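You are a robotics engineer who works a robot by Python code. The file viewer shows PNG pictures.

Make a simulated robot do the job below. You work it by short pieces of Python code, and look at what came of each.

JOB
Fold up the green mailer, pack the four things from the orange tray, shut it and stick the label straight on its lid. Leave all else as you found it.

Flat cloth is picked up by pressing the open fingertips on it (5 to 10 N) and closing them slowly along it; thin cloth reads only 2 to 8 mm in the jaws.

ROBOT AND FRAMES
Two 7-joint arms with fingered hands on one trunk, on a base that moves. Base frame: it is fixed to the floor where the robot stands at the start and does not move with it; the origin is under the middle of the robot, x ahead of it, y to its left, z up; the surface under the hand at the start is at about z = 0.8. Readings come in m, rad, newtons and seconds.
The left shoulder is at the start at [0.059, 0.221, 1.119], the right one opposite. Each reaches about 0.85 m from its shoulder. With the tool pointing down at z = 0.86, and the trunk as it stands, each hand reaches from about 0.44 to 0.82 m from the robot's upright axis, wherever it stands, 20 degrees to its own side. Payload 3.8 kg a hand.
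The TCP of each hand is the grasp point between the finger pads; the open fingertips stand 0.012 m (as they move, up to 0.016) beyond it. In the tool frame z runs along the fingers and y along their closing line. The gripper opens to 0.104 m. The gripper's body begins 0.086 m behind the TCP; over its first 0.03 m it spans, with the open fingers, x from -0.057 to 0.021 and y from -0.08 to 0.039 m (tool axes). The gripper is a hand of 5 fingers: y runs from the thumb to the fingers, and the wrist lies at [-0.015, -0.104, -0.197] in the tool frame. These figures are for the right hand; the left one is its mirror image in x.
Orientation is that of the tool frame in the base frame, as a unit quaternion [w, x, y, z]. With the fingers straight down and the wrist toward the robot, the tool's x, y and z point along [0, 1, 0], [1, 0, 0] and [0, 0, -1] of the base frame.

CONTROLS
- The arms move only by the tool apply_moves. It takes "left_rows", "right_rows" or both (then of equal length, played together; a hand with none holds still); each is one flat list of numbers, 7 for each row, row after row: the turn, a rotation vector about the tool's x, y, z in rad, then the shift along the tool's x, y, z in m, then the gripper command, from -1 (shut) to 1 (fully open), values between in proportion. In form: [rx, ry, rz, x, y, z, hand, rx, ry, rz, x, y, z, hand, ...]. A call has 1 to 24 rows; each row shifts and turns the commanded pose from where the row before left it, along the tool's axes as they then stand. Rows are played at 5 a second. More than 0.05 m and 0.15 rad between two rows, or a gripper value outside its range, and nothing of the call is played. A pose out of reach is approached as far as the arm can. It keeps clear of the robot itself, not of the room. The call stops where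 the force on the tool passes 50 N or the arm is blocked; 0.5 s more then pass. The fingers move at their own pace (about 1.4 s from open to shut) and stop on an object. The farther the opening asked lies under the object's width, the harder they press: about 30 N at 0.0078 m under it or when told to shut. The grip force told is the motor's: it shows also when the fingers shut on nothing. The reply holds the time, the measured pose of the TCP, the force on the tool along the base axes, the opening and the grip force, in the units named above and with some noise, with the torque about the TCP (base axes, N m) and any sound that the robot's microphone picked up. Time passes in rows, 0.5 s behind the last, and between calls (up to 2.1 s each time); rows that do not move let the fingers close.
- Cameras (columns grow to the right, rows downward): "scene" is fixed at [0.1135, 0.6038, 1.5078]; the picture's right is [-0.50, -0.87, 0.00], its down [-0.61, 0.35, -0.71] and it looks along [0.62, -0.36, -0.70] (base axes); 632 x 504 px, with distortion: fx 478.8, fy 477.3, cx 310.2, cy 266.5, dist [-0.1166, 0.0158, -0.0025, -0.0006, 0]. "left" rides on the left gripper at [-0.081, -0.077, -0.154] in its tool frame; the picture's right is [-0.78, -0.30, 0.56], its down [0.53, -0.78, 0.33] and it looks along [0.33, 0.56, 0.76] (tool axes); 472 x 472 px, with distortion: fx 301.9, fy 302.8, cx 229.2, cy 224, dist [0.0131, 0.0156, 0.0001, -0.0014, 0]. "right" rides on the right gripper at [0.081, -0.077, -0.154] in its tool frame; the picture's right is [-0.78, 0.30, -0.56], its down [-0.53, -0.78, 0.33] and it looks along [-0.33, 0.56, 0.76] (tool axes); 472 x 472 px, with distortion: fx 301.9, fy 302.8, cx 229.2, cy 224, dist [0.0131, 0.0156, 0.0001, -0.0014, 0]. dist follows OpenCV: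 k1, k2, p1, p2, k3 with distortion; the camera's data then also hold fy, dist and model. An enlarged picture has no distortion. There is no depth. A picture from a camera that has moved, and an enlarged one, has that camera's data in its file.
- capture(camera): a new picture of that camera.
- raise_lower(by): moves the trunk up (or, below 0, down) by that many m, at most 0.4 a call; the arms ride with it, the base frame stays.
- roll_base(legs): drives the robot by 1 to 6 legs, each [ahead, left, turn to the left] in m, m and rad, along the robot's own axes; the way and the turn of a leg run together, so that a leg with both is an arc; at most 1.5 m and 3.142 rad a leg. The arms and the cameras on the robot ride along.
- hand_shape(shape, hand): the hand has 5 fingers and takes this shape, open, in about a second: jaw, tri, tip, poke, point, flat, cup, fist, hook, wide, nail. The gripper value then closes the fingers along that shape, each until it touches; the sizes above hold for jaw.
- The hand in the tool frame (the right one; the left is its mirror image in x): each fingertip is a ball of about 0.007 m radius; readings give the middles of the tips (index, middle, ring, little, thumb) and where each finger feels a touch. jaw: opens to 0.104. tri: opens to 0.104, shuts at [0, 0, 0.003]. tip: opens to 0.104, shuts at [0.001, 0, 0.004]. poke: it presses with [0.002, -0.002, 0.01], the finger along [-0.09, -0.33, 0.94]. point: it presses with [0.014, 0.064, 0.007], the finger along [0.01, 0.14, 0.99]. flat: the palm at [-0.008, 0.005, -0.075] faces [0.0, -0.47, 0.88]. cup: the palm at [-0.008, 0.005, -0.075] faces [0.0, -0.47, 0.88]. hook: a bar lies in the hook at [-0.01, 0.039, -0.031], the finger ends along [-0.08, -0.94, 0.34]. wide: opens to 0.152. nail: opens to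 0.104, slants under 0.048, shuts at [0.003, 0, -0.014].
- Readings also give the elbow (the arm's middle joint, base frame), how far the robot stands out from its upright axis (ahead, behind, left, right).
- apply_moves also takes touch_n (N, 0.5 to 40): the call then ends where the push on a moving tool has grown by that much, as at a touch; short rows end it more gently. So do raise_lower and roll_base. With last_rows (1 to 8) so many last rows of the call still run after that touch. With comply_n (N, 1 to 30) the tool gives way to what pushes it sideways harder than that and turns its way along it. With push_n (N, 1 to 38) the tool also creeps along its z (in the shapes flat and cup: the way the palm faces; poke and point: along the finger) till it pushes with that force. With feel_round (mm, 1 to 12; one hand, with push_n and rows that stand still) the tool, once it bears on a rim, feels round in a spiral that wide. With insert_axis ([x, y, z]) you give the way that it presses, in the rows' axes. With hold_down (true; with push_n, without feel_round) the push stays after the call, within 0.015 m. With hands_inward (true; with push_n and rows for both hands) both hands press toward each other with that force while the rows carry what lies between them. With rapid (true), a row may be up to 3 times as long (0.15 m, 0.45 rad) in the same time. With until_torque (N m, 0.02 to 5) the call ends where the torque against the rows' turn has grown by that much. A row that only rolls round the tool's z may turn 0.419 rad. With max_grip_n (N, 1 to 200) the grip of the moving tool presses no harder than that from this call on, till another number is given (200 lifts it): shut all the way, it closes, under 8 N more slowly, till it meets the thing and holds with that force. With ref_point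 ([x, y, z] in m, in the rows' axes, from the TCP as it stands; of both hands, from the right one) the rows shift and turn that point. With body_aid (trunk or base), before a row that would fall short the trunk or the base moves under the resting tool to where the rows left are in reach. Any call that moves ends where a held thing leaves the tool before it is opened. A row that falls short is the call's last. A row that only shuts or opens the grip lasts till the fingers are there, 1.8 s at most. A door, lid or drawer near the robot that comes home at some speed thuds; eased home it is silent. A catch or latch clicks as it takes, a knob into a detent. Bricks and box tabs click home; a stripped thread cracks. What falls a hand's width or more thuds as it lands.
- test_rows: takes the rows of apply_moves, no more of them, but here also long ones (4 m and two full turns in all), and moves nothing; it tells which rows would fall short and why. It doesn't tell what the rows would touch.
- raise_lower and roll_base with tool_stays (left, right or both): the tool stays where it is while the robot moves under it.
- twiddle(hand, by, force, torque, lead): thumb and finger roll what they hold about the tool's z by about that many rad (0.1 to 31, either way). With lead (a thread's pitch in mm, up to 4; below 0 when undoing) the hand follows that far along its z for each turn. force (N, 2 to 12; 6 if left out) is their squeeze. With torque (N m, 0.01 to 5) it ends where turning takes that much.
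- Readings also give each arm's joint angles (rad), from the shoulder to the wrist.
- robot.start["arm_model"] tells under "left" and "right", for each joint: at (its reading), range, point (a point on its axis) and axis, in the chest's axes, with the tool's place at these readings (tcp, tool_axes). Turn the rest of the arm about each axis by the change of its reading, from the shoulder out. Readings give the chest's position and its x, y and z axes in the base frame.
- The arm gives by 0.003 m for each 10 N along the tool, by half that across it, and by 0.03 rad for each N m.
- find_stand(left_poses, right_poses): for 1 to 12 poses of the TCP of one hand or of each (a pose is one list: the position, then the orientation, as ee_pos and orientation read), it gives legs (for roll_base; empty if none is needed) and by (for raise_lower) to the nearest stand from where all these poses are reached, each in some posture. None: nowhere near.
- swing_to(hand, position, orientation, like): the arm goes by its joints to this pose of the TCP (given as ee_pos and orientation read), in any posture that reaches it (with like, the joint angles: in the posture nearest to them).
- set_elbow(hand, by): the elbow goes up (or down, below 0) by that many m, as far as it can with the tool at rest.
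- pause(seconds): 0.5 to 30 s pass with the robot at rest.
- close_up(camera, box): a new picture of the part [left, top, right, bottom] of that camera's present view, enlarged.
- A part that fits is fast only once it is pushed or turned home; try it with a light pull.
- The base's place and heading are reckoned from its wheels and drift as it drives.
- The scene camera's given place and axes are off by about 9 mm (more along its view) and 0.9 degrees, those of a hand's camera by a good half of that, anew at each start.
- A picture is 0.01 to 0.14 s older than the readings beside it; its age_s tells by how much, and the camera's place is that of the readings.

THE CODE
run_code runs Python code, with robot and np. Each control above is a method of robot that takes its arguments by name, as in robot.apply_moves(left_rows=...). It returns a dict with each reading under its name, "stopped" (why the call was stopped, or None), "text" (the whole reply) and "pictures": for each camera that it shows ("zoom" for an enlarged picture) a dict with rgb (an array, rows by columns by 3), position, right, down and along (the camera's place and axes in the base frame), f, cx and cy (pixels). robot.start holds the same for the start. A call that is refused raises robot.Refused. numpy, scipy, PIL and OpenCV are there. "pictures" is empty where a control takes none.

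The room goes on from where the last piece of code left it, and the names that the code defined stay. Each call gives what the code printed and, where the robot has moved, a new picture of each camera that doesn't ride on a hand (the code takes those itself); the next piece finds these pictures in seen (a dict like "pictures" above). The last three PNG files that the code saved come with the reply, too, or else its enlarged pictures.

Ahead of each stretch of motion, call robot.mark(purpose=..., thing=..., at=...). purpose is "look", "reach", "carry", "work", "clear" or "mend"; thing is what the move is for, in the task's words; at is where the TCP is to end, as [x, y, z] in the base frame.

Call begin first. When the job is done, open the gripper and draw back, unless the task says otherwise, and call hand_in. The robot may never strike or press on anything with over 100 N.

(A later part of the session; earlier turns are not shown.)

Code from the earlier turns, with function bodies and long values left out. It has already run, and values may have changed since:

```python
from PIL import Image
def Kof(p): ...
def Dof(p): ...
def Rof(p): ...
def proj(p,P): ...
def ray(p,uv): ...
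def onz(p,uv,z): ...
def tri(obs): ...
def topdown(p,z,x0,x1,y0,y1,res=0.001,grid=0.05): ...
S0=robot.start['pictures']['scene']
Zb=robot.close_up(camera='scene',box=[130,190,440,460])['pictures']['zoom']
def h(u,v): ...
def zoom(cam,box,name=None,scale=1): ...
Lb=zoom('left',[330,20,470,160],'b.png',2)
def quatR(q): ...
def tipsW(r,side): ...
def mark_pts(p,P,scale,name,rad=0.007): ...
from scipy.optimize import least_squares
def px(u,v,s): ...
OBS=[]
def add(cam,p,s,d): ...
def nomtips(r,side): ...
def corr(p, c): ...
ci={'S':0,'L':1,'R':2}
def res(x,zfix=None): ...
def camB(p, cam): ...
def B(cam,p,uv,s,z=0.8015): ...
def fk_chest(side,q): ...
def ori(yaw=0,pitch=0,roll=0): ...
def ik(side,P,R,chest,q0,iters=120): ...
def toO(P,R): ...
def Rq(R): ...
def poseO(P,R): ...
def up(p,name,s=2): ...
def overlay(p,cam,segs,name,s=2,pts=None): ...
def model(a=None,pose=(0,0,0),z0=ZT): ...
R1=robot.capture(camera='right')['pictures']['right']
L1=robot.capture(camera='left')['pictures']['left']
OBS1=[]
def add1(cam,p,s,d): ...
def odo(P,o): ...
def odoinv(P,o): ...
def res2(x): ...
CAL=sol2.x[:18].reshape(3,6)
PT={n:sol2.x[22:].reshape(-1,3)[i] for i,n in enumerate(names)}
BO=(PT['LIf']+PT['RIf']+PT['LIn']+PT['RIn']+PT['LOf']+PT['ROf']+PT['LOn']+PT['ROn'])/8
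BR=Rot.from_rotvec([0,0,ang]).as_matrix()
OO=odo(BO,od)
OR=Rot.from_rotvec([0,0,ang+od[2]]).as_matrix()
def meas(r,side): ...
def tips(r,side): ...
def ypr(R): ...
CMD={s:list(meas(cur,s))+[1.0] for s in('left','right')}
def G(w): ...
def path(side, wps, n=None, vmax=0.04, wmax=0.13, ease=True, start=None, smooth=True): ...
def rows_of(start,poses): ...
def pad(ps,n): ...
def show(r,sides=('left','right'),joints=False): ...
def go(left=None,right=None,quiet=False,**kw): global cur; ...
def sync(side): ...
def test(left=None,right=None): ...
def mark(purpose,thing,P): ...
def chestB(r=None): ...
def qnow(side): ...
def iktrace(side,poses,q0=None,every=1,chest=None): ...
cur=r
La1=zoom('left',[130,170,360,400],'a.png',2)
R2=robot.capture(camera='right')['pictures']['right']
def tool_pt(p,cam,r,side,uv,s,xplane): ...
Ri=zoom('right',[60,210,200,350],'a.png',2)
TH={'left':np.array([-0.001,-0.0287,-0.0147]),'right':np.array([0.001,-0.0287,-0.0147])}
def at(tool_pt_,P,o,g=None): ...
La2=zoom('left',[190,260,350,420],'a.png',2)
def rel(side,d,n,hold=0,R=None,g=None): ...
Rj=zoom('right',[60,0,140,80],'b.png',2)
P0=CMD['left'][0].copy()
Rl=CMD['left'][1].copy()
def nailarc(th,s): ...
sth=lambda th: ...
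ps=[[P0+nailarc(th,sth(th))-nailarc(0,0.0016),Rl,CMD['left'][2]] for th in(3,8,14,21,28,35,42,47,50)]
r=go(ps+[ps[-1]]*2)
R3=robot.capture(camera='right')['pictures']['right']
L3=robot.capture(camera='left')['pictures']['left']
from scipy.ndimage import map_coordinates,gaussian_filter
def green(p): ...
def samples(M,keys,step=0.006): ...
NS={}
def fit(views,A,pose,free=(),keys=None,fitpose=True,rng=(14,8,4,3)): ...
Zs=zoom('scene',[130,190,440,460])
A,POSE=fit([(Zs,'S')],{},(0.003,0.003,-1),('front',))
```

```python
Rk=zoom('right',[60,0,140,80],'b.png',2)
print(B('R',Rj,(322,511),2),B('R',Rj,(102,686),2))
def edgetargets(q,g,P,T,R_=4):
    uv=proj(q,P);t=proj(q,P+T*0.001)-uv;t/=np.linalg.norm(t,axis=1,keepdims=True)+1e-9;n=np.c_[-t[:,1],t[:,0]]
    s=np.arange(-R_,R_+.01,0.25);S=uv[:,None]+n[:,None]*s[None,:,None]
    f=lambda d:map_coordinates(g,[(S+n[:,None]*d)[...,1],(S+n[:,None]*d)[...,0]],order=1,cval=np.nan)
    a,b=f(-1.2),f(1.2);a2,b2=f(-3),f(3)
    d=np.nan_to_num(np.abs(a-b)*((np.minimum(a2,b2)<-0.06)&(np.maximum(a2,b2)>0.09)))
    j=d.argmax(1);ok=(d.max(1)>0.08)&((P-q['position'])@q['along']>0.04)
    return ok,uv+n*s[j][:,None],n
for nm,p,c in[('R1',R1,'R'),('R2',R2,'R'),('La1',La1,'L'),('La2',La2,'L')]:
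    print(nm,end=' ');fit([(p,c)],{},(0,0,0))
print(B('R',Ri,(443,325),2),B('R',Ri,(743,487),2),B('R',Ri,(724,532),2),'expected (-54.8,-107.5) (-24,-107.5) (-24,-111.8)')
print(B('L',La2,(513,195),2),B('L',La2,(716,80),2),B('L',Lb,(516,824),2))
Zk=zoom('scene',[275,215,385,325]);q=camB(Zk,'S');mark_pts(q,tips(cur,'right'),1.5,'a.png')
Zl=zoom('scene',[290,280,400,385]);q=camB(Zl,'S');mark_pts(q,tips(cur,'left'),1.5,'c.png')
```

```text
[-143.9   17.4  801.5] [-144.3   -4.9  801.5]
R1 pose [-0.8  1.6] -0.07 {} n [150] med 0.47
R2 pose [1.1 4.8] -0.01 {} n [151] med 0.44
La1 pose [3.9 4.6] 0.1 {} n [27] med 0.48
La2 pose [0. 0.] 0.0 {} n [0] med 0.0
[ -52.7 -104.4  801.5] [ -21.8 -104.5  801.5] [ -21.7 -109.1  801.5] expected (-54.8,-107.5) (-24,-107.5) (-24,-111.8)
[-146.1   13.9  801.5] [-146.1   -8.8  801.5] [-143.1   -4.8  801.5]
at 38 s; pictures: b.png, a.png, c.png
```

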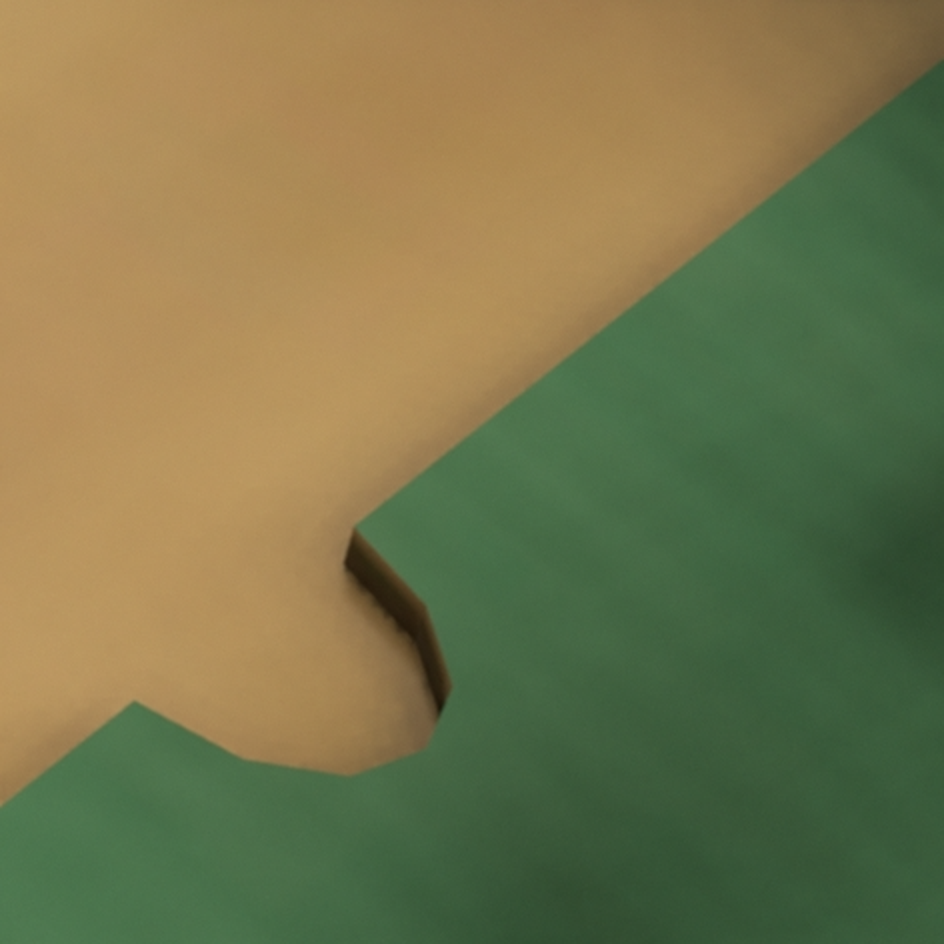

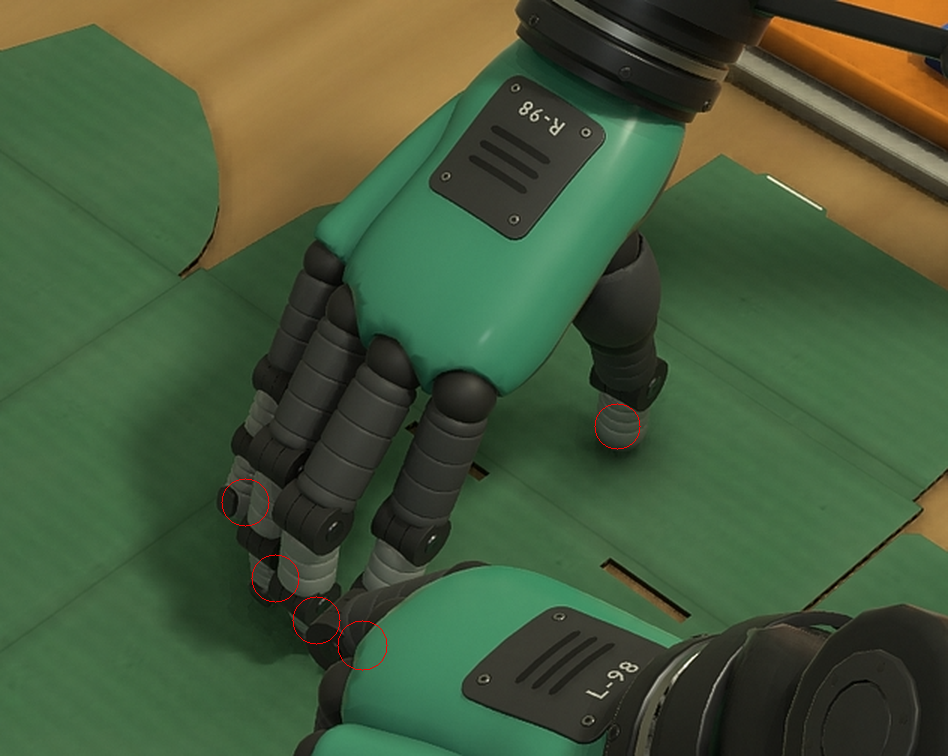

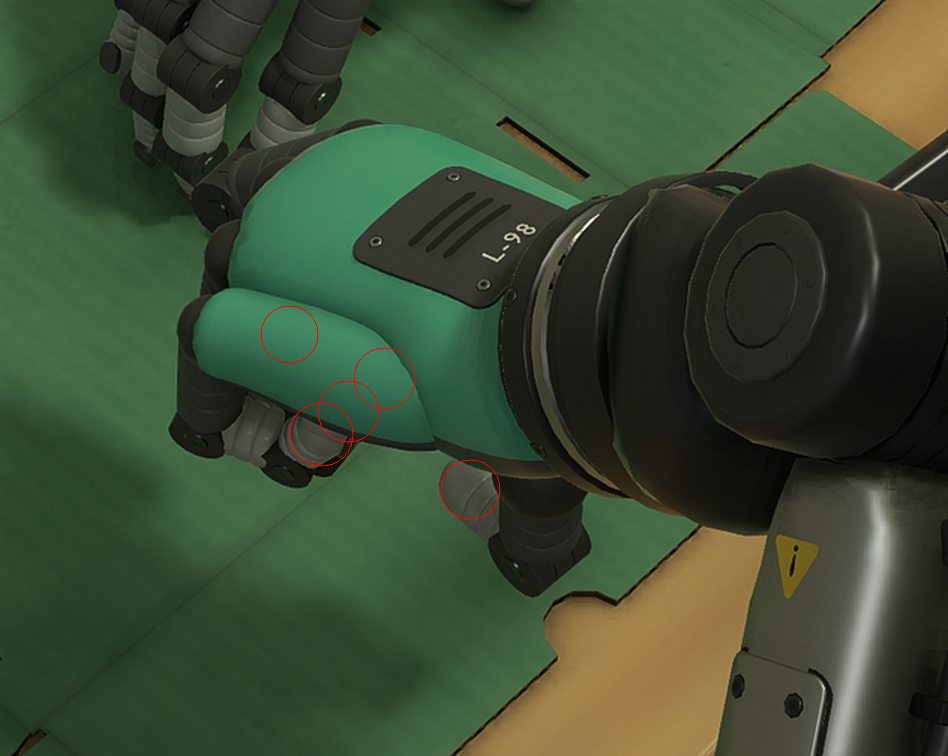

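```python
PB={n:(PT[n]-BO)@BR for n in PT}
def camW(p,c,world=False):
    q=corr(p,c);O,R=(BO,BR) if world else (OO,OR)
    q['position']=(q['position']-O)@R
    for k in('right','down','along'): q[k]=q[k]@R
    return q
def refit(cam,edgeviews,pts):
    ks=[k for k in model() if k not in('base','rL','rR')];E=[]
    for p,pose in edgeviews:
        _,ps_=fit([(p,cam)],{},pose)
        P,T=samples(model({},ps_,0.8015),ks);ok,t,n=edgetargets(camB(p,cam),green(p),P,T,3)
        E.append((p,samples(model({},pose,0.8012),ks)[0][ok],t[ok],n[ok]))
    O=[(p,uv,np.r_[PB[n][:2],0.8016],True) for c,p,uv,n in OBS if c==cam]+[(p,uv,np.r_[PB[n][:2],0.8016],False) for c,p,uv,n in OBS1 if c==cam]+[(p,uv,P,False) for p,uv,P in pts]
    def rs(x):
        c=x[:6];d=np.r_[x[6:8],0];out=[]
        for p,P,t,n in E: out+=list(((proj(camW(p,c),P+d)-t)*n).sum(1)/1.5)
        for p,uv,P,w in O:
            q=camW(p,c,w);dd=(P-q['position'])@q['along'];out+=list((proj(q,P+(0 if w else d))[0]-uv)/(0.001/dd*p['f']))
        return np.r_[out,c[:3]/0.007,c[3:]/0.004,x[6:8]/0.001]
    s=least_squares(rs,np.r_[CAL[ci[cam]],0,0],loss='cauchy',x_scale=0.01);print(cam,np.round(CAL[ci[cam]],4),'->',np.round(s.x,4),s.cost,0.5*np.log1p(rs(np.r_[CAL[ci[cam]],0,0])**2).sum());return s.x
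xr=refit('R',[(R1,(0,0,0)),(R2,(0,0,0)),(R3,POSE)],[(Ri,px(443,325,2),np.array([-0.0548,-0.1075,0.8016])),(Ri,px(743,487,2),np.array([-0.024,-0.1075,0.8016])),(Ri,px(724,532,2),np.array([-0.024,-0.1118,0.8016]))])
xl=refit('L',[(La1,(0,0,0)),(L3,POSE),(L1,(0,0,0))],[(La2,px(513,195,2),np.array([-0.1498,0.0113,0.8016])),(La2,px(716,80,2),np.array([-0.1498,-0.0113,0.8016]))])
```

```text
pose [-0.8  1.6] -0.07 {} n [150] med 0.47
pose [1.1 4.8] -0.01 {} n [151] med 0.44
pose [5.8 6.7] -1.34 {} n [123] med 0.5
R [-0.0077 -0.0057  0.0157  0.0024  0.0002 -0.0072] -> [-0.0104 -0.0033  0.0146 -0.0004 -0.0014 -0.0079 -0.0011  0.0027] 81.31014580297031 152.74395147364365
pose [3.9 4.6] 0.1 {} n [27] med 0.48
pose [8.3 3.5] -1.23 {} n [130] med 0.5
pose [-0.4  0. ] -0.12 {} n [35] med 0.04
L [ 0.001  -0.0051  0.0063 -0.007   0.0011 -0.0019] -> [ 0.0026 -0.0058  0.0022 -0.0058  0.0016 -0.0007  0.0037  0.0014] 44.73622584744737 148.55238986413528
at 38 s; pictures: none, as the robot has not moved
```

```python
CAL[1]=0.5*(CAL[1]+xl[:6]);CAL[2]=0.5*(CAL[2]+xr[:6])
sync('left');sync('right')
mark('mend','green mailer front wall',at(TH['left'],(-0.156,0.03,0.808),(0,11,0))[0])
r=go(right=[CMD['right']]*5,push_n=22,hold_down=True)
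r=go(path('left',[at(TH['left'],(-0.150,0.03,0.835),(0,11,0)),at(TH['left'],(-0.156,0.03,0.813),(0,11,0))],n=6),quiet=True)
r=go(rel('left',(0,0,-0.009),6),touch_n=2)
print(np.round(tips(r,'left')[4],4),r.get('left_touch'))
sync('left')
ax=[float(a) for a in CMD['left'][1].T@np.array([1,0,0])]
try:
    r=go(rel('left',(0.003,0,-0.0008),2,6),push_n=3.5,insert_axis=ax)
    print(np.round(tips(r,'left')[4],4),r.get('left_touch'),np.round(np.array(r['left_mean force'])@OR,2))
except robot.Refused as e: print(e)
Rj=zoom('right',[60,0,140,80],'b.png',2)
```

```text
t 39.0 stopped: None
right P [  7.1 -86.4 812.1] ypr [89.9  1.5 -0.7] dP [ 0.3  2.1 -0.4] F [ 1.8 -0.5 22.6] w 0.0937 gf 0.0 
  | left_mean force: [0.06, 0.31, 0.24]
  | right_mean force: [1.61, 0.47, 20.74]
  | right_still pressing with: 22
  | right_touch: [-, [-0.0078, 0.0605, 0.0118], -, -, [0.0037, -0.0658, 0.0078]]
  | right joints allow a turn about the tool's z of: [3.665, -2.094]
t 42.7 stopped: stopped in row 6 (left hand): the force on the tool changed by as much as was asked; the commanded pose now lies on the row's line, as far along as the tool got
left P [-126.    29.3  798. ] ypr [ 0.  10.8 -0.4] dP [-1.  -1.7  3. ] F [-0.2  0.6  1. ] w 0.0412 gf 0.1 
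  | left_touch: [-, -, -, -, [0.0024, -0.0299, -0.0075]]
  | right_still pressing with: 22
  | right_touch: [-, [-0.0079, 0.0619, 0.0108], -, -, [0.0037, -0.065, 0.0087]]
  | left joints allow a turn about the tool's z of: [4.712, -1.047]
  | stopped in row 6 (left hand): the force on the tool changed by as much as was asked; the commanded pose now lies on the row's line, as far along as the tool got
[-0.1569  0.0271  0.8071] [None, None, None, None, [0.0024, -0.0299, -0.0075]]
t 44.7 stopped: None
left P [-121.    29.9  798.1] ypr [-0.  11.1 -0.1] dP [2.  0.7 0.9] F [-3.5  0.3  4.3] w 0.0411 gf 0.0 
  | left_mean force: [-1.99, -0.53, 3.26]
  | left_touch: [-, -, -, -, [0.0022, -0.0273, -0.0069]]
  | right_mean force: [1.79, -0.77, 22.0]
  | right_still pressing with: 22
  | right_touch: [-, [-0.0076, 0.0624, 0.0108], -, -, [0.0045, -0.065, 0.0078]]
  | left joints allow a turn about the tool's z of: [4.712, -1.047]
[-0.152   0.0278  0.807 ] [None, None, None, None, [0.0022, -0.0273, -0.0069]] [-2.06  0.06  3.26]
at 45 s; pictures: scene, b.png
```

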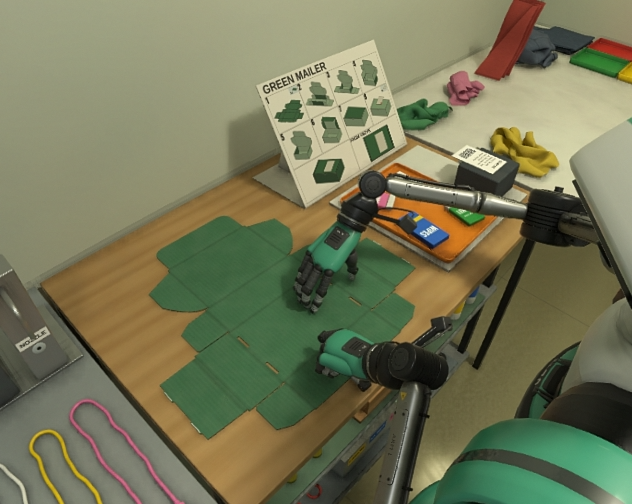

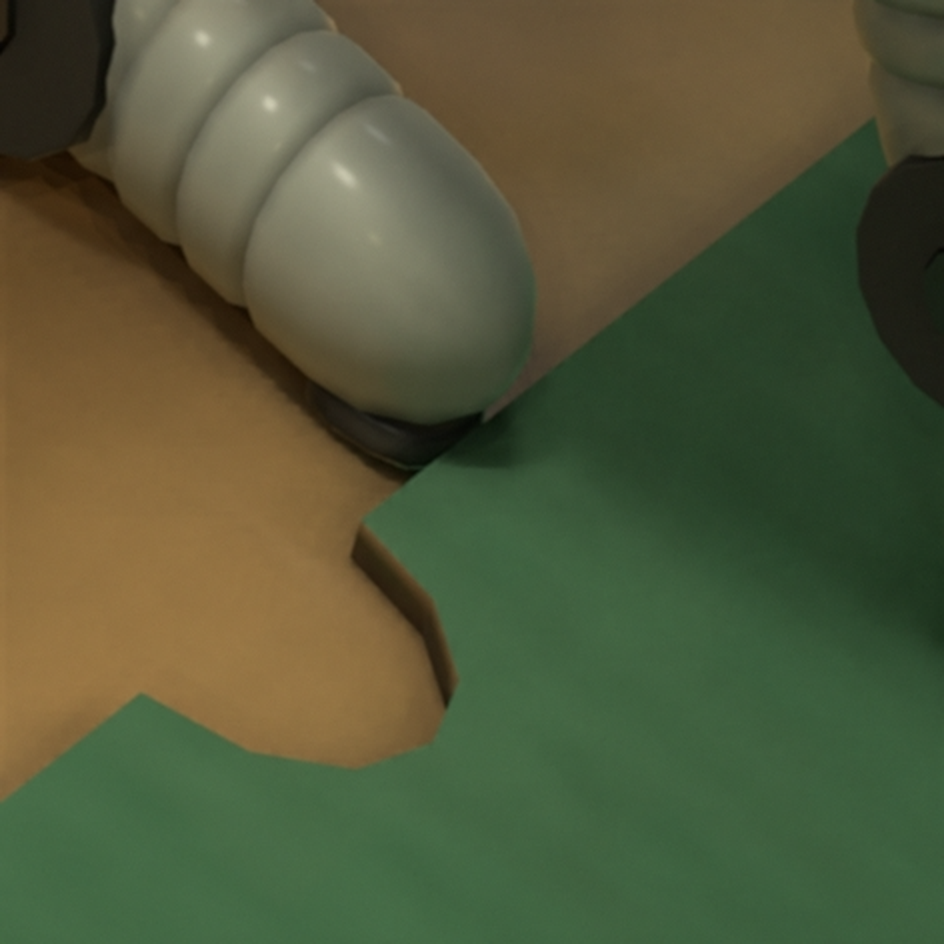

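```python
print(cur['right_fingertips'])
sync('left')
mark('work','green mailer front wall',CMD['left'][0]+np.array([0.004,0,0.008]))
P0=CMD['left'][0].copy();Rl=CMD['left'][1].copy();g=CMD['left'][2]
ps=[[P0+np.array(d),Rl,g] for d in[(0.001,0,0.0003),(0.002,0,0.0005),(0.002,0,0.0005),(0.002,0,0.0005),(0.002,0,0.001),(0.002,0,0.002),(0.002,0,0.004),(0.0022,0,0.006),(0.0024,0,0.008),(0.0024,0,0.008),(0.0024,0,0.008)]]
r=go(ps,push_n=5,insert_axis=ax)
print(np.round(tips(r,'left')[4],4),r.get('left_touch'),np.round(np.array(r['left_mean force'])@OR,2))
Rj=zoom('right',[60,0,140,80],'b.png',2)
```

```text
[[0.0056, 0.0582, 0.0019], [-0.0119, 0.0593, 0.0041], [-0.0279, 0.0589, -0.0002], [-0.0424, 0.0567, -0.0192], [0.0003, -0.0576, 0.001]]
t 47.6 stopped: None
left P [-119.2   29.8  803.6] ypr [-0.1 11.2  0. ] dP [-0.7 -0.1 -2.5] F [-6.5  2.  -0.7] w 0.0411 gf 0.1 
  | left_mean force: [-5.19, -0.62, -0.75]
  | left_touch: [-, -, -, -, [-0.0012, -0.0232, -0.0065]]
  | right_mean force: [2.9, -0.97, 21.99]
  | right_still pressing with: 22
  | right_touch: [-, [-0.0079, 0.062, 0.0111], -, -, [0.0042, -0.0649, 0.0074]]
  | left joints allow a turn about the tool's z of: [4.712, -1.047]
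[-0.1497  0.025   0.8135] [None, None, None, None, [-0.0012, -0.0232, -0.0065]] [-5.15  0.9  -0.75]
at 48 s; pictures: scene, b.png
```

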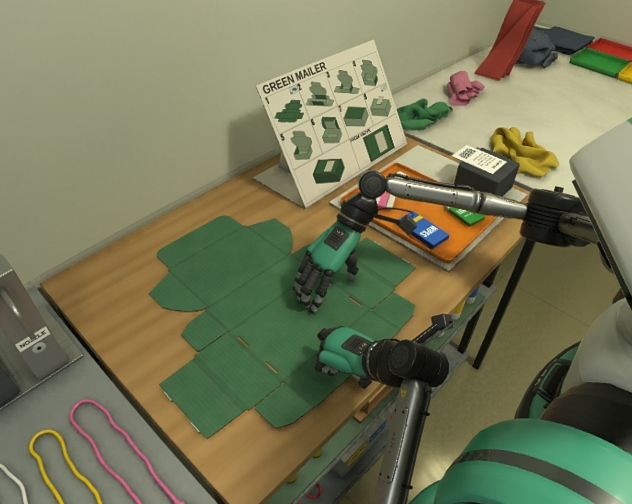

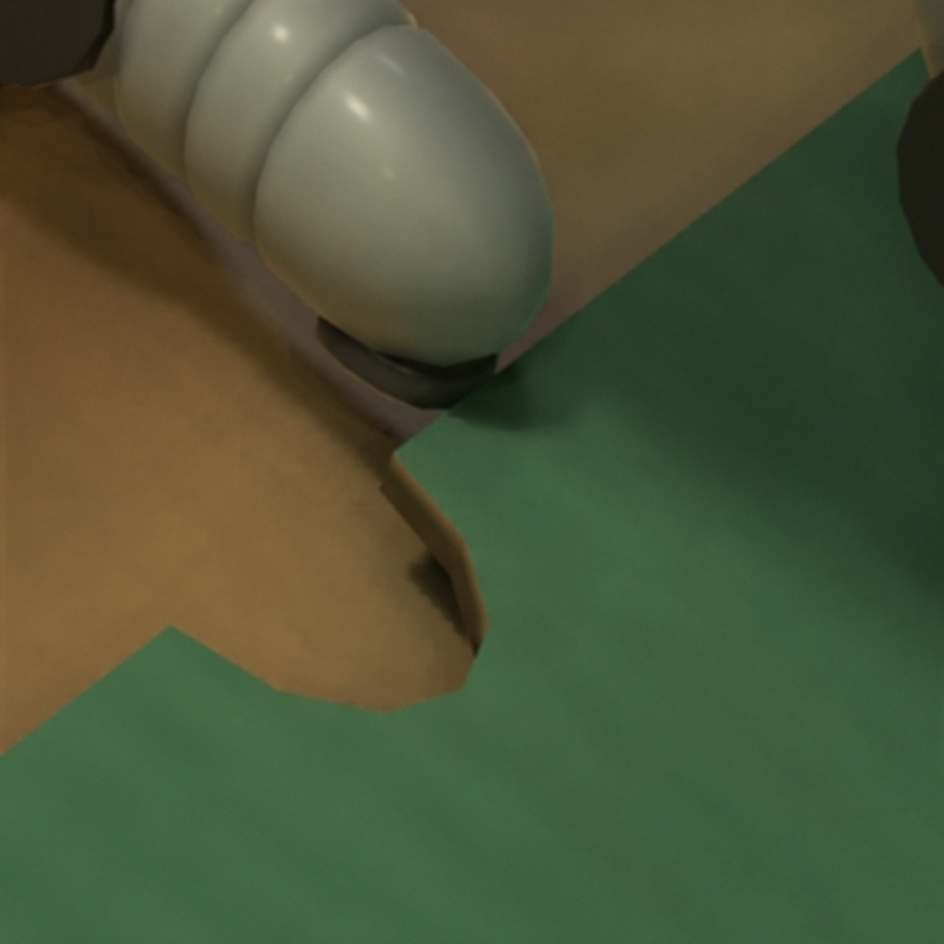

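```python
sync('left')
P0=CMD['left'][0].copy();Rl=CMD['left'][1].copy()
def arc(th,r_=0.0745): t=np.radians(th);return np.array([-r_*np.cos(t),0,r_*np.sin(t)])
ps=[[P0+arc(th)-arc(5),Rl,g] for th in(6.5,9,12,15,18,21,24,27,30,30,30,30)]
mark('work','green mailer front wall',ps[-1][0])
t=np.radians(15);ax=[float(a) for a in Rl.T@np.array([np.cos(t),0,-np.sin(t)])]
r=go(ps,push_n=5.5,insert_axis=ax)
print(np.round(tips(r,'left')[4],4),r.get('left_touch'),np.round(np.array(r['left_mean force'])@OR,2))
Zs=zoom('scene',[130,190,440,460]);A,POSE=fit([(Zs,'S')],dict(front=28),POSE,('front',))
overlay(Zs,'S',model(A,POSE).values(),'a.png',1.5)
Lh=zoom('left',[190,260,350,420],'b.png',2)
```

```text
t 50.8 stopped: None
left P [-98.5  31.9 833.5] ypr [-0.  11.2  0. ] dP [11.1  2.  -0.9] F [-0.3 -0.4  0.5] w 0.0411 gf 0.2 
  | left_mean force: [0.04, -0.03, 0.06]
  | right_mean force: [2.56, -0.57, 22.38]
  | right_still pressing with: 22
  | right_touch: [-, [-0.0079, 0.0624, 0.0108], -, -, [0.0051, -0.0636, 0.0083]]
  | left joints allow a turn about the tool's z of: [4.538, -0.873]
[-0.1286  0.0301  0.8431] None [ 0.03 -0.04  0.06]
pose [5.7 1.3] -1.47 {'front': np.float64(-0.1)} n [289] med 0.46
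at 53 s; pictures: scene, a.png, b.png
```

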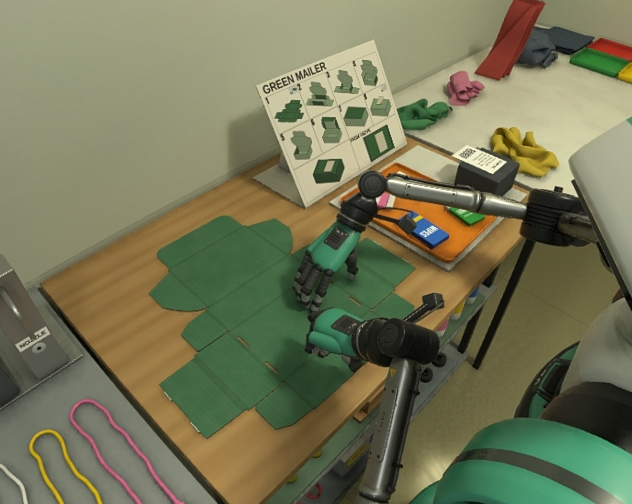

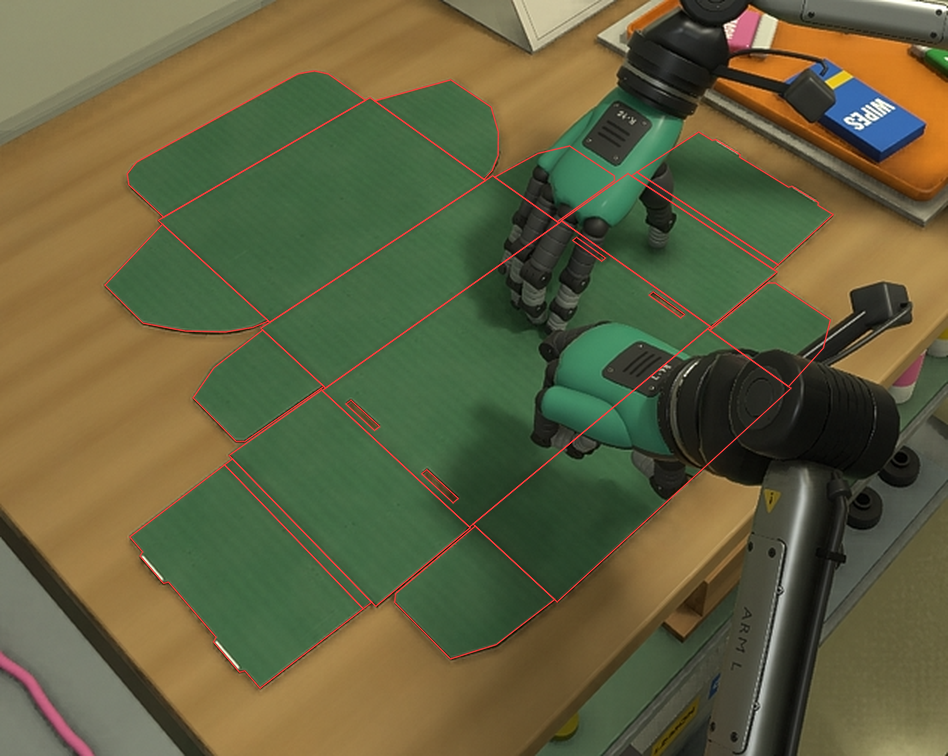

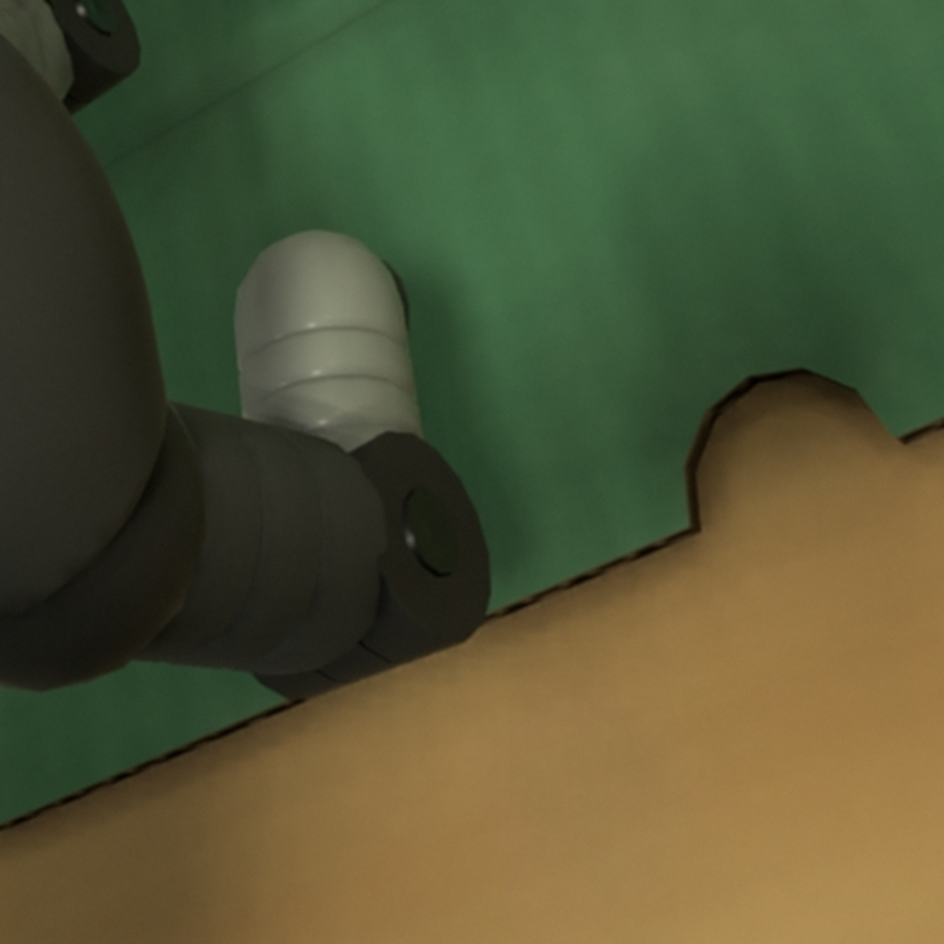

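```python
sync('left')
mark('mend','green mailer front wall',at(TH['left'],(-0.146,0.03,0.808),(0,3.5,0))[0])
r=go(path('left',[at(TH['left'],(-0.149,0.03,0.825),(0,6,0)),at(TH['left'],(-0.154,0.03,0.8105),(0,3.5,0))],n=5),quiet=True)
r=go(rel('left',(0,0,-0.002),2,4),push_n=6)
print(np.round(tips(r,'left')[[0,4]],4),r.get('left_touch'))
sync('left')
r=go(rel('left',(0.008,0,0),6,3),push_n=6)
print(np.round(tips(r,'left')[[0,4]],4),r.get('left_touch'),np.round(np.array(r['left_mean force'])@OR,2))
Rj=zoom('right',[60,0,140,80],'b.png',2)
```

```text
t 56.4 stopped: None
left P [-122.7   29.9  795.7] ypr [ 0.1  3.7 -0.2] dP [ 1.8 -1.1  0.1] F [ 0.  -0.2  7.4] w 0.0399 gf 0.0 
  | left_mean force: [-0.79, 0.19, 6.93]
  | left_touch: [[-0.0053, 0.0221, -0.0063], -, -, -, [0.0012, -0.0302, -0.0076]]
  | right_mean force: [2.77, 0.21, 21.76]
  | right_still pressing with: 22
  | right_touch: [-, [-0.0079, 0.0627, 0.0103], -, -, [0.0039, -0.0646, 0.0083]]
  | left joints allow a turn about the tool's z of: [4.363, -0.873]
[[-0.0962  0.0286  0.812 ]
 [-0.152   0.0294  0.8085]] [[-0.0053, 0.0221, -0.0063], None, None, None, [0.0012, -0.0302, -0.0076]]
t 58.8 stopped: None
left P [-118.2   30.5  796.2] ypr [-0.2  3.6 -0.3] dP [-3.6  0.5  0.5] F [-10.3   3.2   5.9] w 0.0421 gf 0.1 
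  | left_mean force: [-8.84, -1.29, 6.36]
  | left_touch: [[-0.0045, 0.0247, -0.0063], -, -, -, [0.0013, -0.0245, -0.0064]]
  | right_mean force: [3.61, 0.29, 20.62]
  | right_still pressing with: 22
  | right_touch: [-, [-0.0084, 0.0623, 0.0121], -, -, [0.0037, -0.0638, 0.0085]]
  | left joints allow a turn about the tool's z of: [4.363, -0.873]
[[-0.0906  0.0296  0.8109]
 [-0.1477  0.0286  0.8095]] [[-0.0045, 0.0247, -0.0063], None, None, None, [0.0013, -0.0245, -0.0064]] [-8.84  1.3   6.36]
at 59 s; pictures: scene, b.png
```

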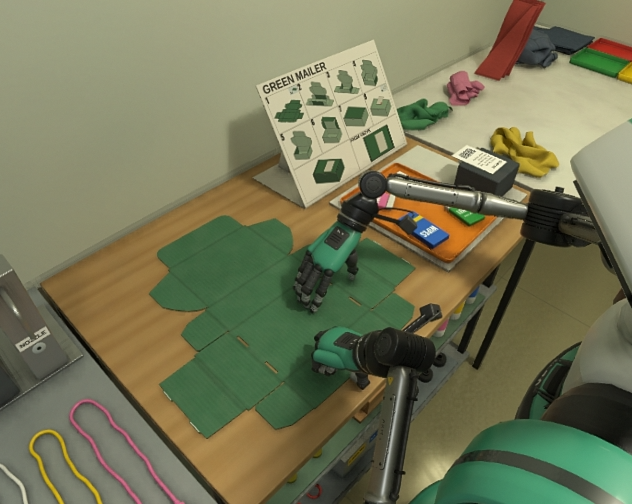

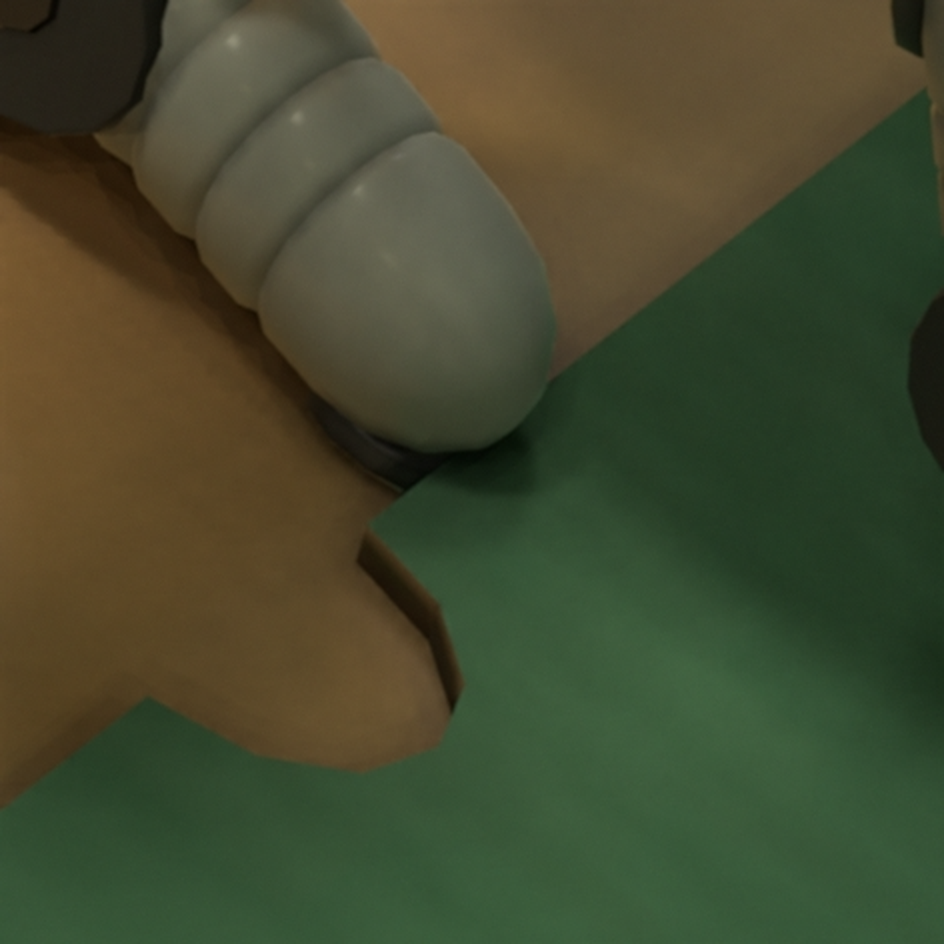

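```python
sync('left');sync('right')
oL=(8,28,0)
pl=path('left',[at(TH['left'],(-0.165,0.028,0.822),(2,10,0)),at(TH['left'],(-0.203,0.024,0.812),(6,22,0)),at(TH['left'],(-0.203,0.022,0.7895),oL)],n=9)
def fold_pts(C,ths,r_,off,v):
    return [np.array([C[0]-r_*np.cos(t)-off*np.sin(t),v,C[1]+r_*np.sin(t)-off*np.cos(t)]) for t in np.radians(ths)]
pf=[list(at(TH['left'],P,(8,np.interp(th,[0,60],[28,15]),0),CMD['left'][2])) for th,P in zip(range(0,121,10),fold_pts((-0.135,0.8015),range(0,121,10),0.065,0.009,0.022))]
test(pl+pf)
```

```text
every row is in reach
left fingertips at the last pose, as now bent (base frame): [[0.549, 0.356, 0.872], [0.508, 0.349, 0.896], [0.497, 0.362, 0.903], [0.49, 0.371, 0.91], [0.498, 0.333, 0.859]]
at 61 s; pictures: scene
```

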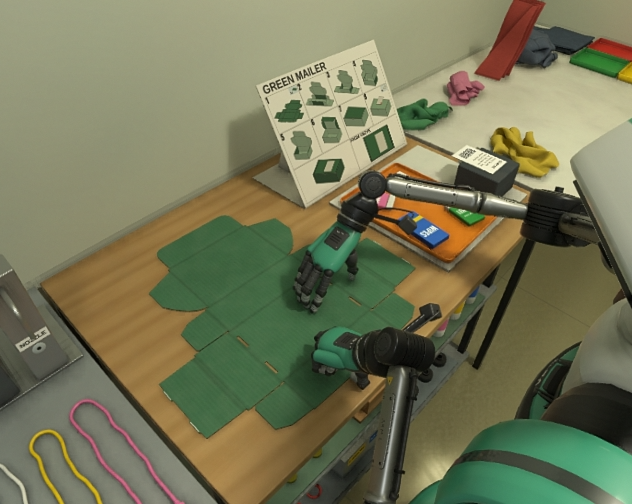

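```python
mark('mend','green mailer front wall',pl[-1][0])
pr=path('right',[((0.008,-0.09,0.822),(90,1,0),None),((0.01,-0.12,0.821),(88.5,0,0),None)],n=9)
r=go(pl,pr)
r=robot.hand_shape(shape='wide',hand='right');cur=r;print(r['right_fingertips'],r['right_gripper_width'])
print(np.round(tips(r,'right'),4),np.round(tips(r,'left'),4))
Zk=zoom('scene',[280,200,420,330],'a.png',1.5)
```

```text
t 63.7 stopped: None
left P [-168.3   27.5  786.9] ypr [ 7.9 27.7  0.2] dP [ 2.9  0.  -3.1] F [ 0.5  0.3 -0.4] w 0.0398 gf 0.0 
right P [   7.4 -118.5  814.1] ypr [89.4  0.7  0.4] dP [-2.6  1.5 -6.9] F [-1.4  4.3  9.8] w 0.104 gf 0.1 
  | right_touch: [-, [-0.0107, 0.0647, 0.0107], -, -, -]
  | left joints allow a turn about the tool's z of: [5.76, -1.047]
  | right joints allow a turn about the tool's z of: [3.665, -2.094]
[[0.0055, 0.0817, -0.0136], [-0.0109, 0.0818, -0.0132], [-0.0287, 0.0824, -0.0149], [-0.0455, 0.073, -0.0315], [-0.0003, -0.0827, -0.0143]] 0.1513
[[ 0.0056 -0.0398  0.82  ]
 [ 0.022  -0.04    0.8194]
 [ 0.0398 -0.0398  0.8209]
 [ 0.0567 -0.0494  0.8373]
 [ 0.0081 -0.2043  0.8223]] [[-0.1492  0.0273  0.8119]
 [-0.1941  0.0317  0.8278]
 [-0.2018  0.0469  0.8332]
 [-0.2078  0.0567  0.8394]
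 [-0.1986  0.0194  0.7888]]
at 65 s; pictures: scene, a.png
```

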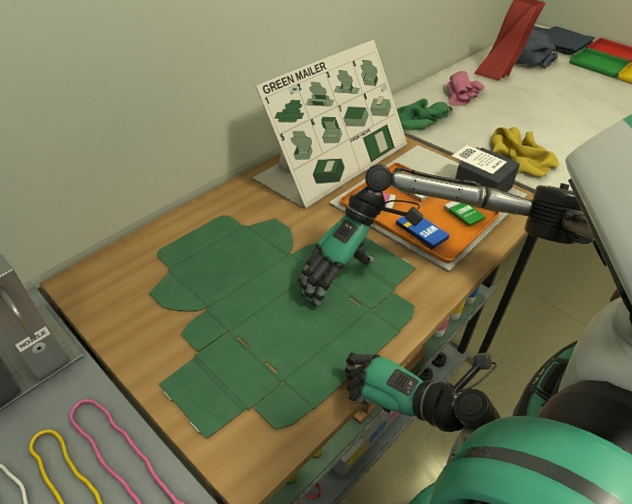

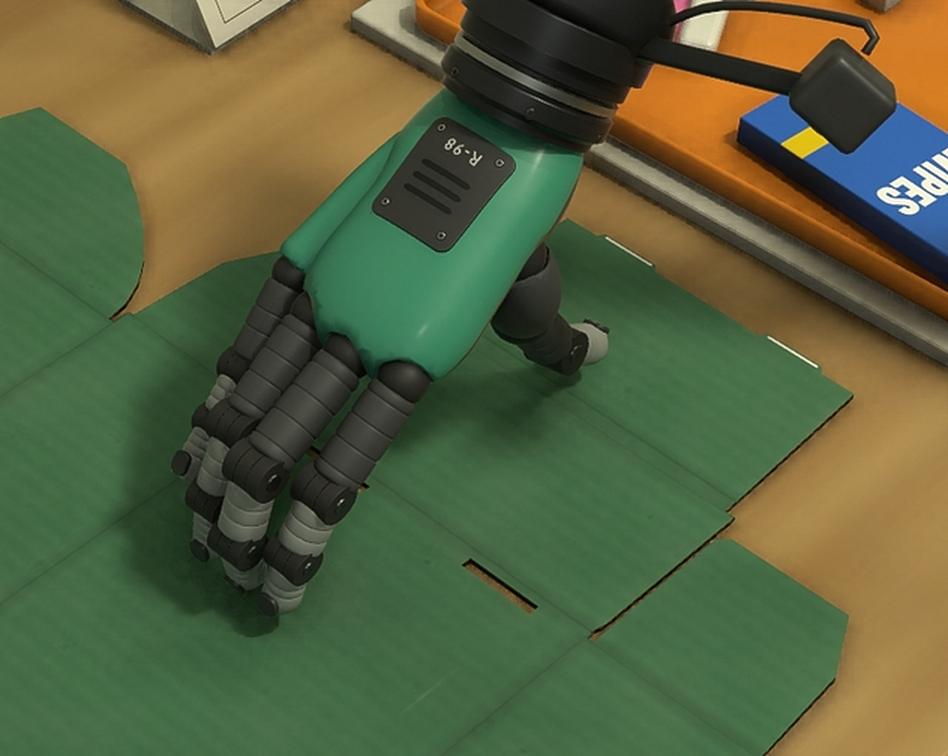

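```python
sync('left');sync('right');print(CMD['right'][0])
mark('work','green mailer',(-0.056,-0.122,0.795))
r=go(rel('left',(0,0,0.0015),3),path('right',[((0.009,-0.122,0.7965),(88.5,2,0),None)],n=3,ease=False))
P0=CMD['right'][0].copy()
r=go(right=[CMD['right']]*4+path('right',[(P0+np.array([-0.066,0,0]),(90,2,0),None)],n=9)+[[P0+np.array([-0.066,0,0]),ori(90,2,0),1.0]]*1,push_n=8)
Zs=zoom('scene',[140,200,450,470]);A,POSE=fit([(Zs,'S')],{},(-0.06,0.001,0),('front',),rng=(24,14,8,4,3))
overlay(Zs,'S',model(A,POSE).values(),'a.png',1.5)
Lh=zoom('left',[130,170,360,400],'b.png',2)
```

```text
[ 0.00924867 -0.12173657  0.8072    ]
t 66.2 stopped: None
left P [-168.7   25.6  787.5] ypr [ 7.9 27.7  0.2] dP [-1.5 -0.8 -2.1] F [0.  0.  0.8] w 0.0398 gf 0.1 
right P [  10.  -123.4  796.2] ypr [88.3  1.6  0.1] dP [ 1.  -1.4 -0.3] F [0.2 0.  0.4] w 0.1517 gf 0.0 
  | right_touch: [-, -, -, -, [-0.0003, -0.0834, -0.008]]
  | left joints allow a turn about the tool's z of: [5.76, -1.047]
  | right joints allow a turn about the tool's z of: [3.665, -2.094]
t 69.5 stopped: None
right P [ -55.5 -121.8  794.8] ypr [90.1  1.2 -0.2] dP [ 1.5  0.2 -1.7] F [ 3.1 -0.1  8.2] w 0.1522 gf 0.1 
  | right_touch: [-, [-0.0091, 0.0869, -0.0061], -, -, [0.0007, -0.0835, -0.0098]]
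  | right joints allow a turn about the tool's z of: [3.316, -2.443]
pose [-66.8   2.8] 0.4 {'front': np.float64(34.7)} n [80] med 1.51
at 70 s; pictures: scene, a.png, b.png
```

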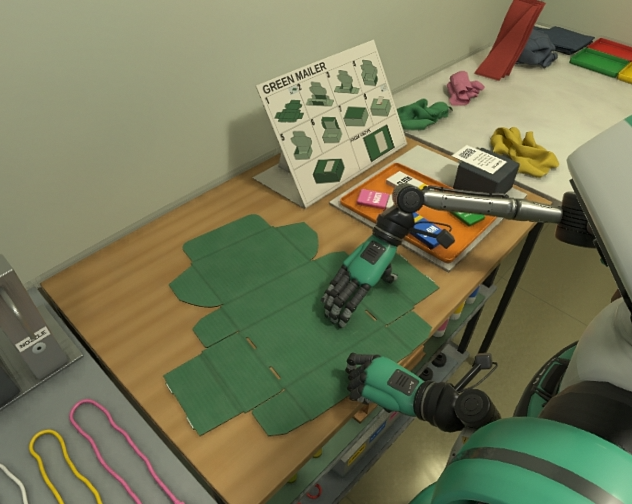

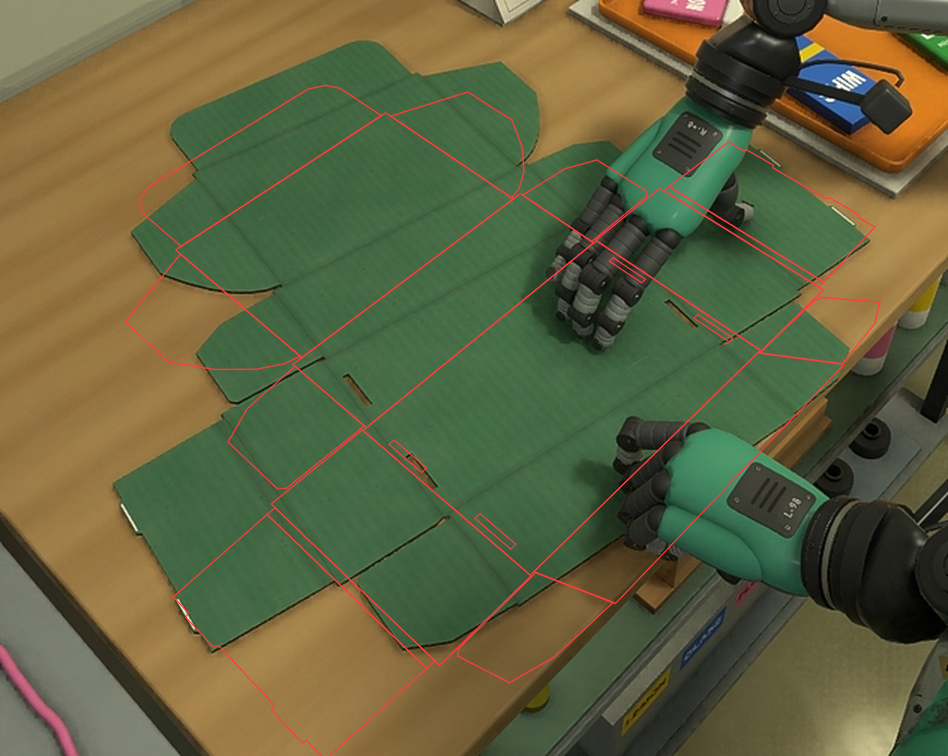

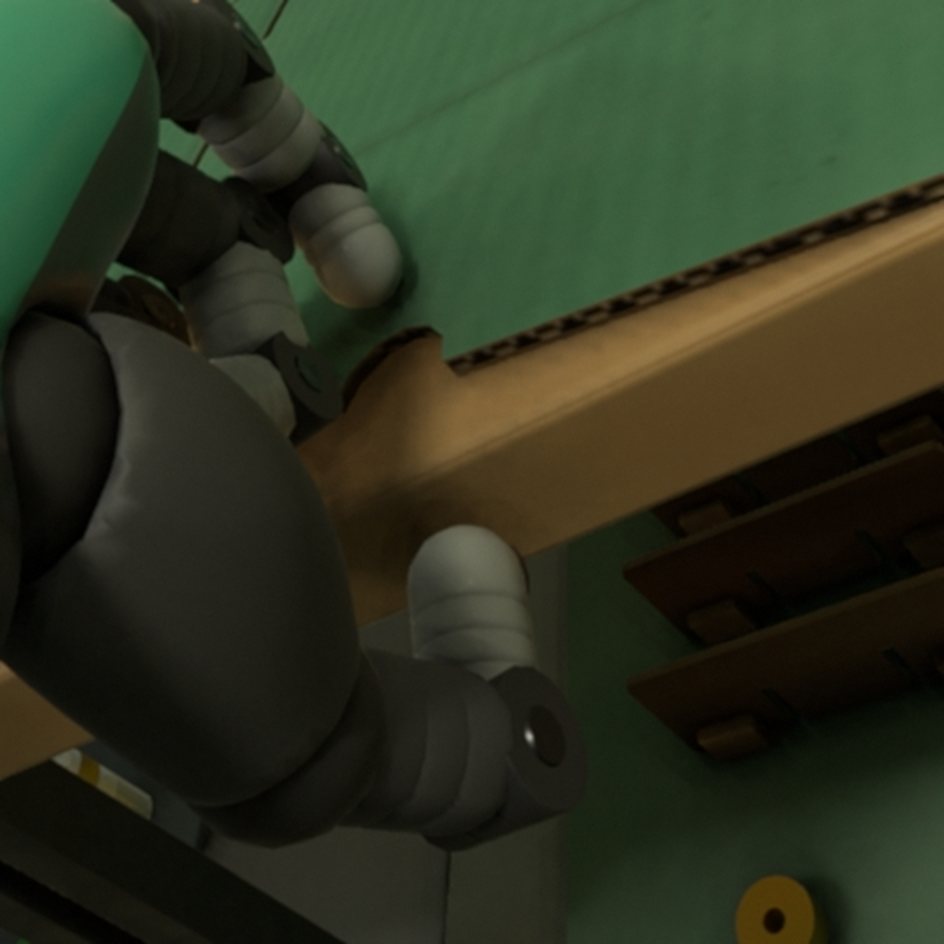

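```python
pL=onz(camB(Zs,'S'),px(212,649,1.5),0.8015)[0];pR=onz(camB(Zs,'S'),px(870,240,1.5),0.8015)[0]
def pose_from(pa,pb,ma,mb):
    a=np.arctan2(*(pa-pb)[1::-1])-np.arctan2(*(np.array(ma)-mb)[::-1]);c,s=np.cos(a),np.sin(a)
    t=(pa+pb)[:2]/2-np.array([[c,-s],[s,c]])@((np.array(ma)+mb)/2);return (t[0],t[1],(np.degrees(a)+180)%360-180)
POSE=pose_from(pL,pR,(-0.0685,0.2712),(-0.0685,-0.2712));print(POSE)
A,POSE=fit([(Zs,'S')],{},POSE)
print(np.round(model(A,POSE)['front'],3))
Image.fromarray(topdown(camB(seen['scene'],'S'),0.80,-0.3,0.5,-0.5,0.5,0.001,0.05)).save('a.png')
# height of the neighbouring table
print(tri([(camB(S0,'S'),(88,401)),(camB(L1,'L'),px(553,180,2))]))
```

```text
(np.float64(-0.023543231593961614), np.float64(-0.0004290758444149157), np.float64(-10.164220501393174))
pose [-23.7   0.4] -9.98 {} n [310] med 0.49
[[-0.117 -0.098  0.802]
 [-0.191 -0.085  0.802]
 [-0.151  0.138  0.802]
 [-0.078  0.125  0.802]
 [-0.117 -0.098  0.802]]
(array([0.13021724, 0.37628391, 0.81354347]), [array([ 0.5, -0.4]), array([-0.6,  0.5])])
at 70 s; pictures: a.png
```

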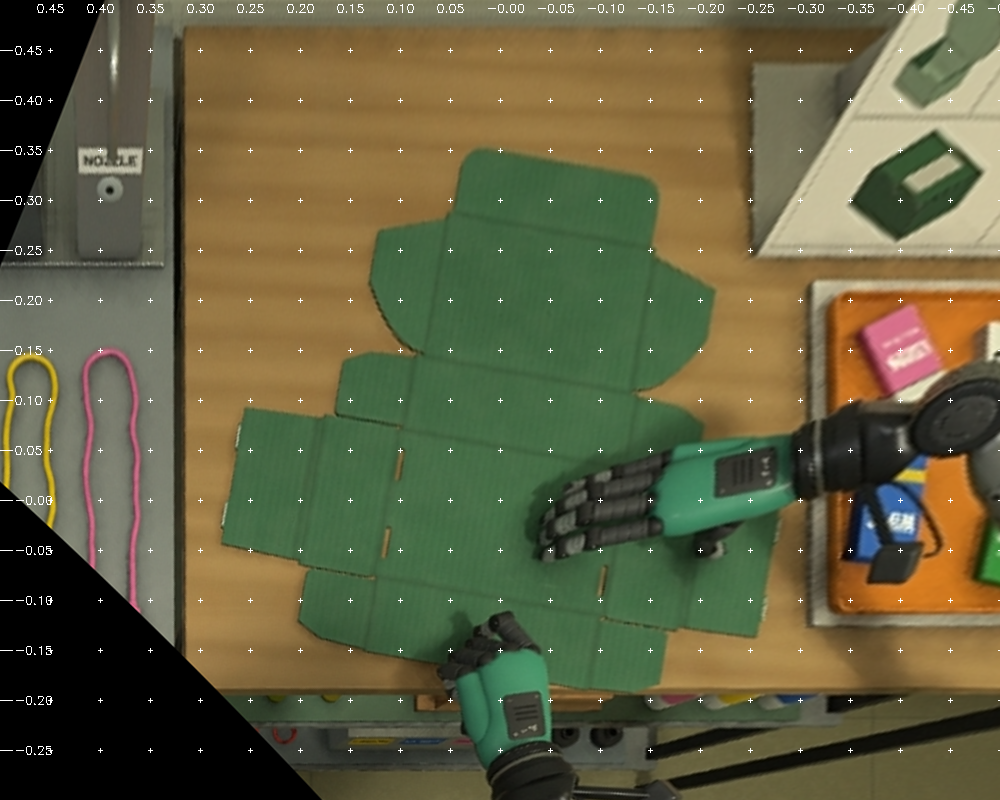

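```python
THW=np.array([0,-0.0827,-0.0143])
sync('right');T0=CMD['right'][0]+CMD['right'][1]@THW
mark('work','green mailer',CMD['right'][0]+np.array([-0.046,0.012,0]))
ps=path('right',[at(THW,T0,(88,4,0))],n=2,ease=False);ps+=path('right',[at(THW,T0+np.array([-0.046,0.012,0]),(82,4,0))],n=8,start=ps[-1]);ps+=[ps[-1]]
r=go(right=ps,push_n=10)
Zs=zoom('scene',[140,200,460,480])
up(Zs,'c.png',1.5)
A,POSE=fit([(Zs,'S')],{},(-0.062,0.012,-13),rng=(30,20,14,8,4,3))
overlay(Zs,'S',model(A,POSE).values(),'a.png',1.5)
Lh=zoom('left',[130,170,360,400],'b.png',2)
```

```text
t 72.1 stopped: None
right P [ -88.3 -110.8  795.8] ypr [82.4  3.  -0. ] dP [ 1.5 -0.6 -3. ] F [ 3.  -1.3  9.7] w 0.1522 gf 0.0 
  | right_touch: [-, -, -, -, [-0.0002, -0.0847, -0.0112]]
  | right joints allow a turn about the tool's z of: [2.094, -2.618]
pose [-48.3   6.3] -15.37 {} n [294] med 0.5
at 72 s; pictures: scene, c.png, a.png, b.png
```

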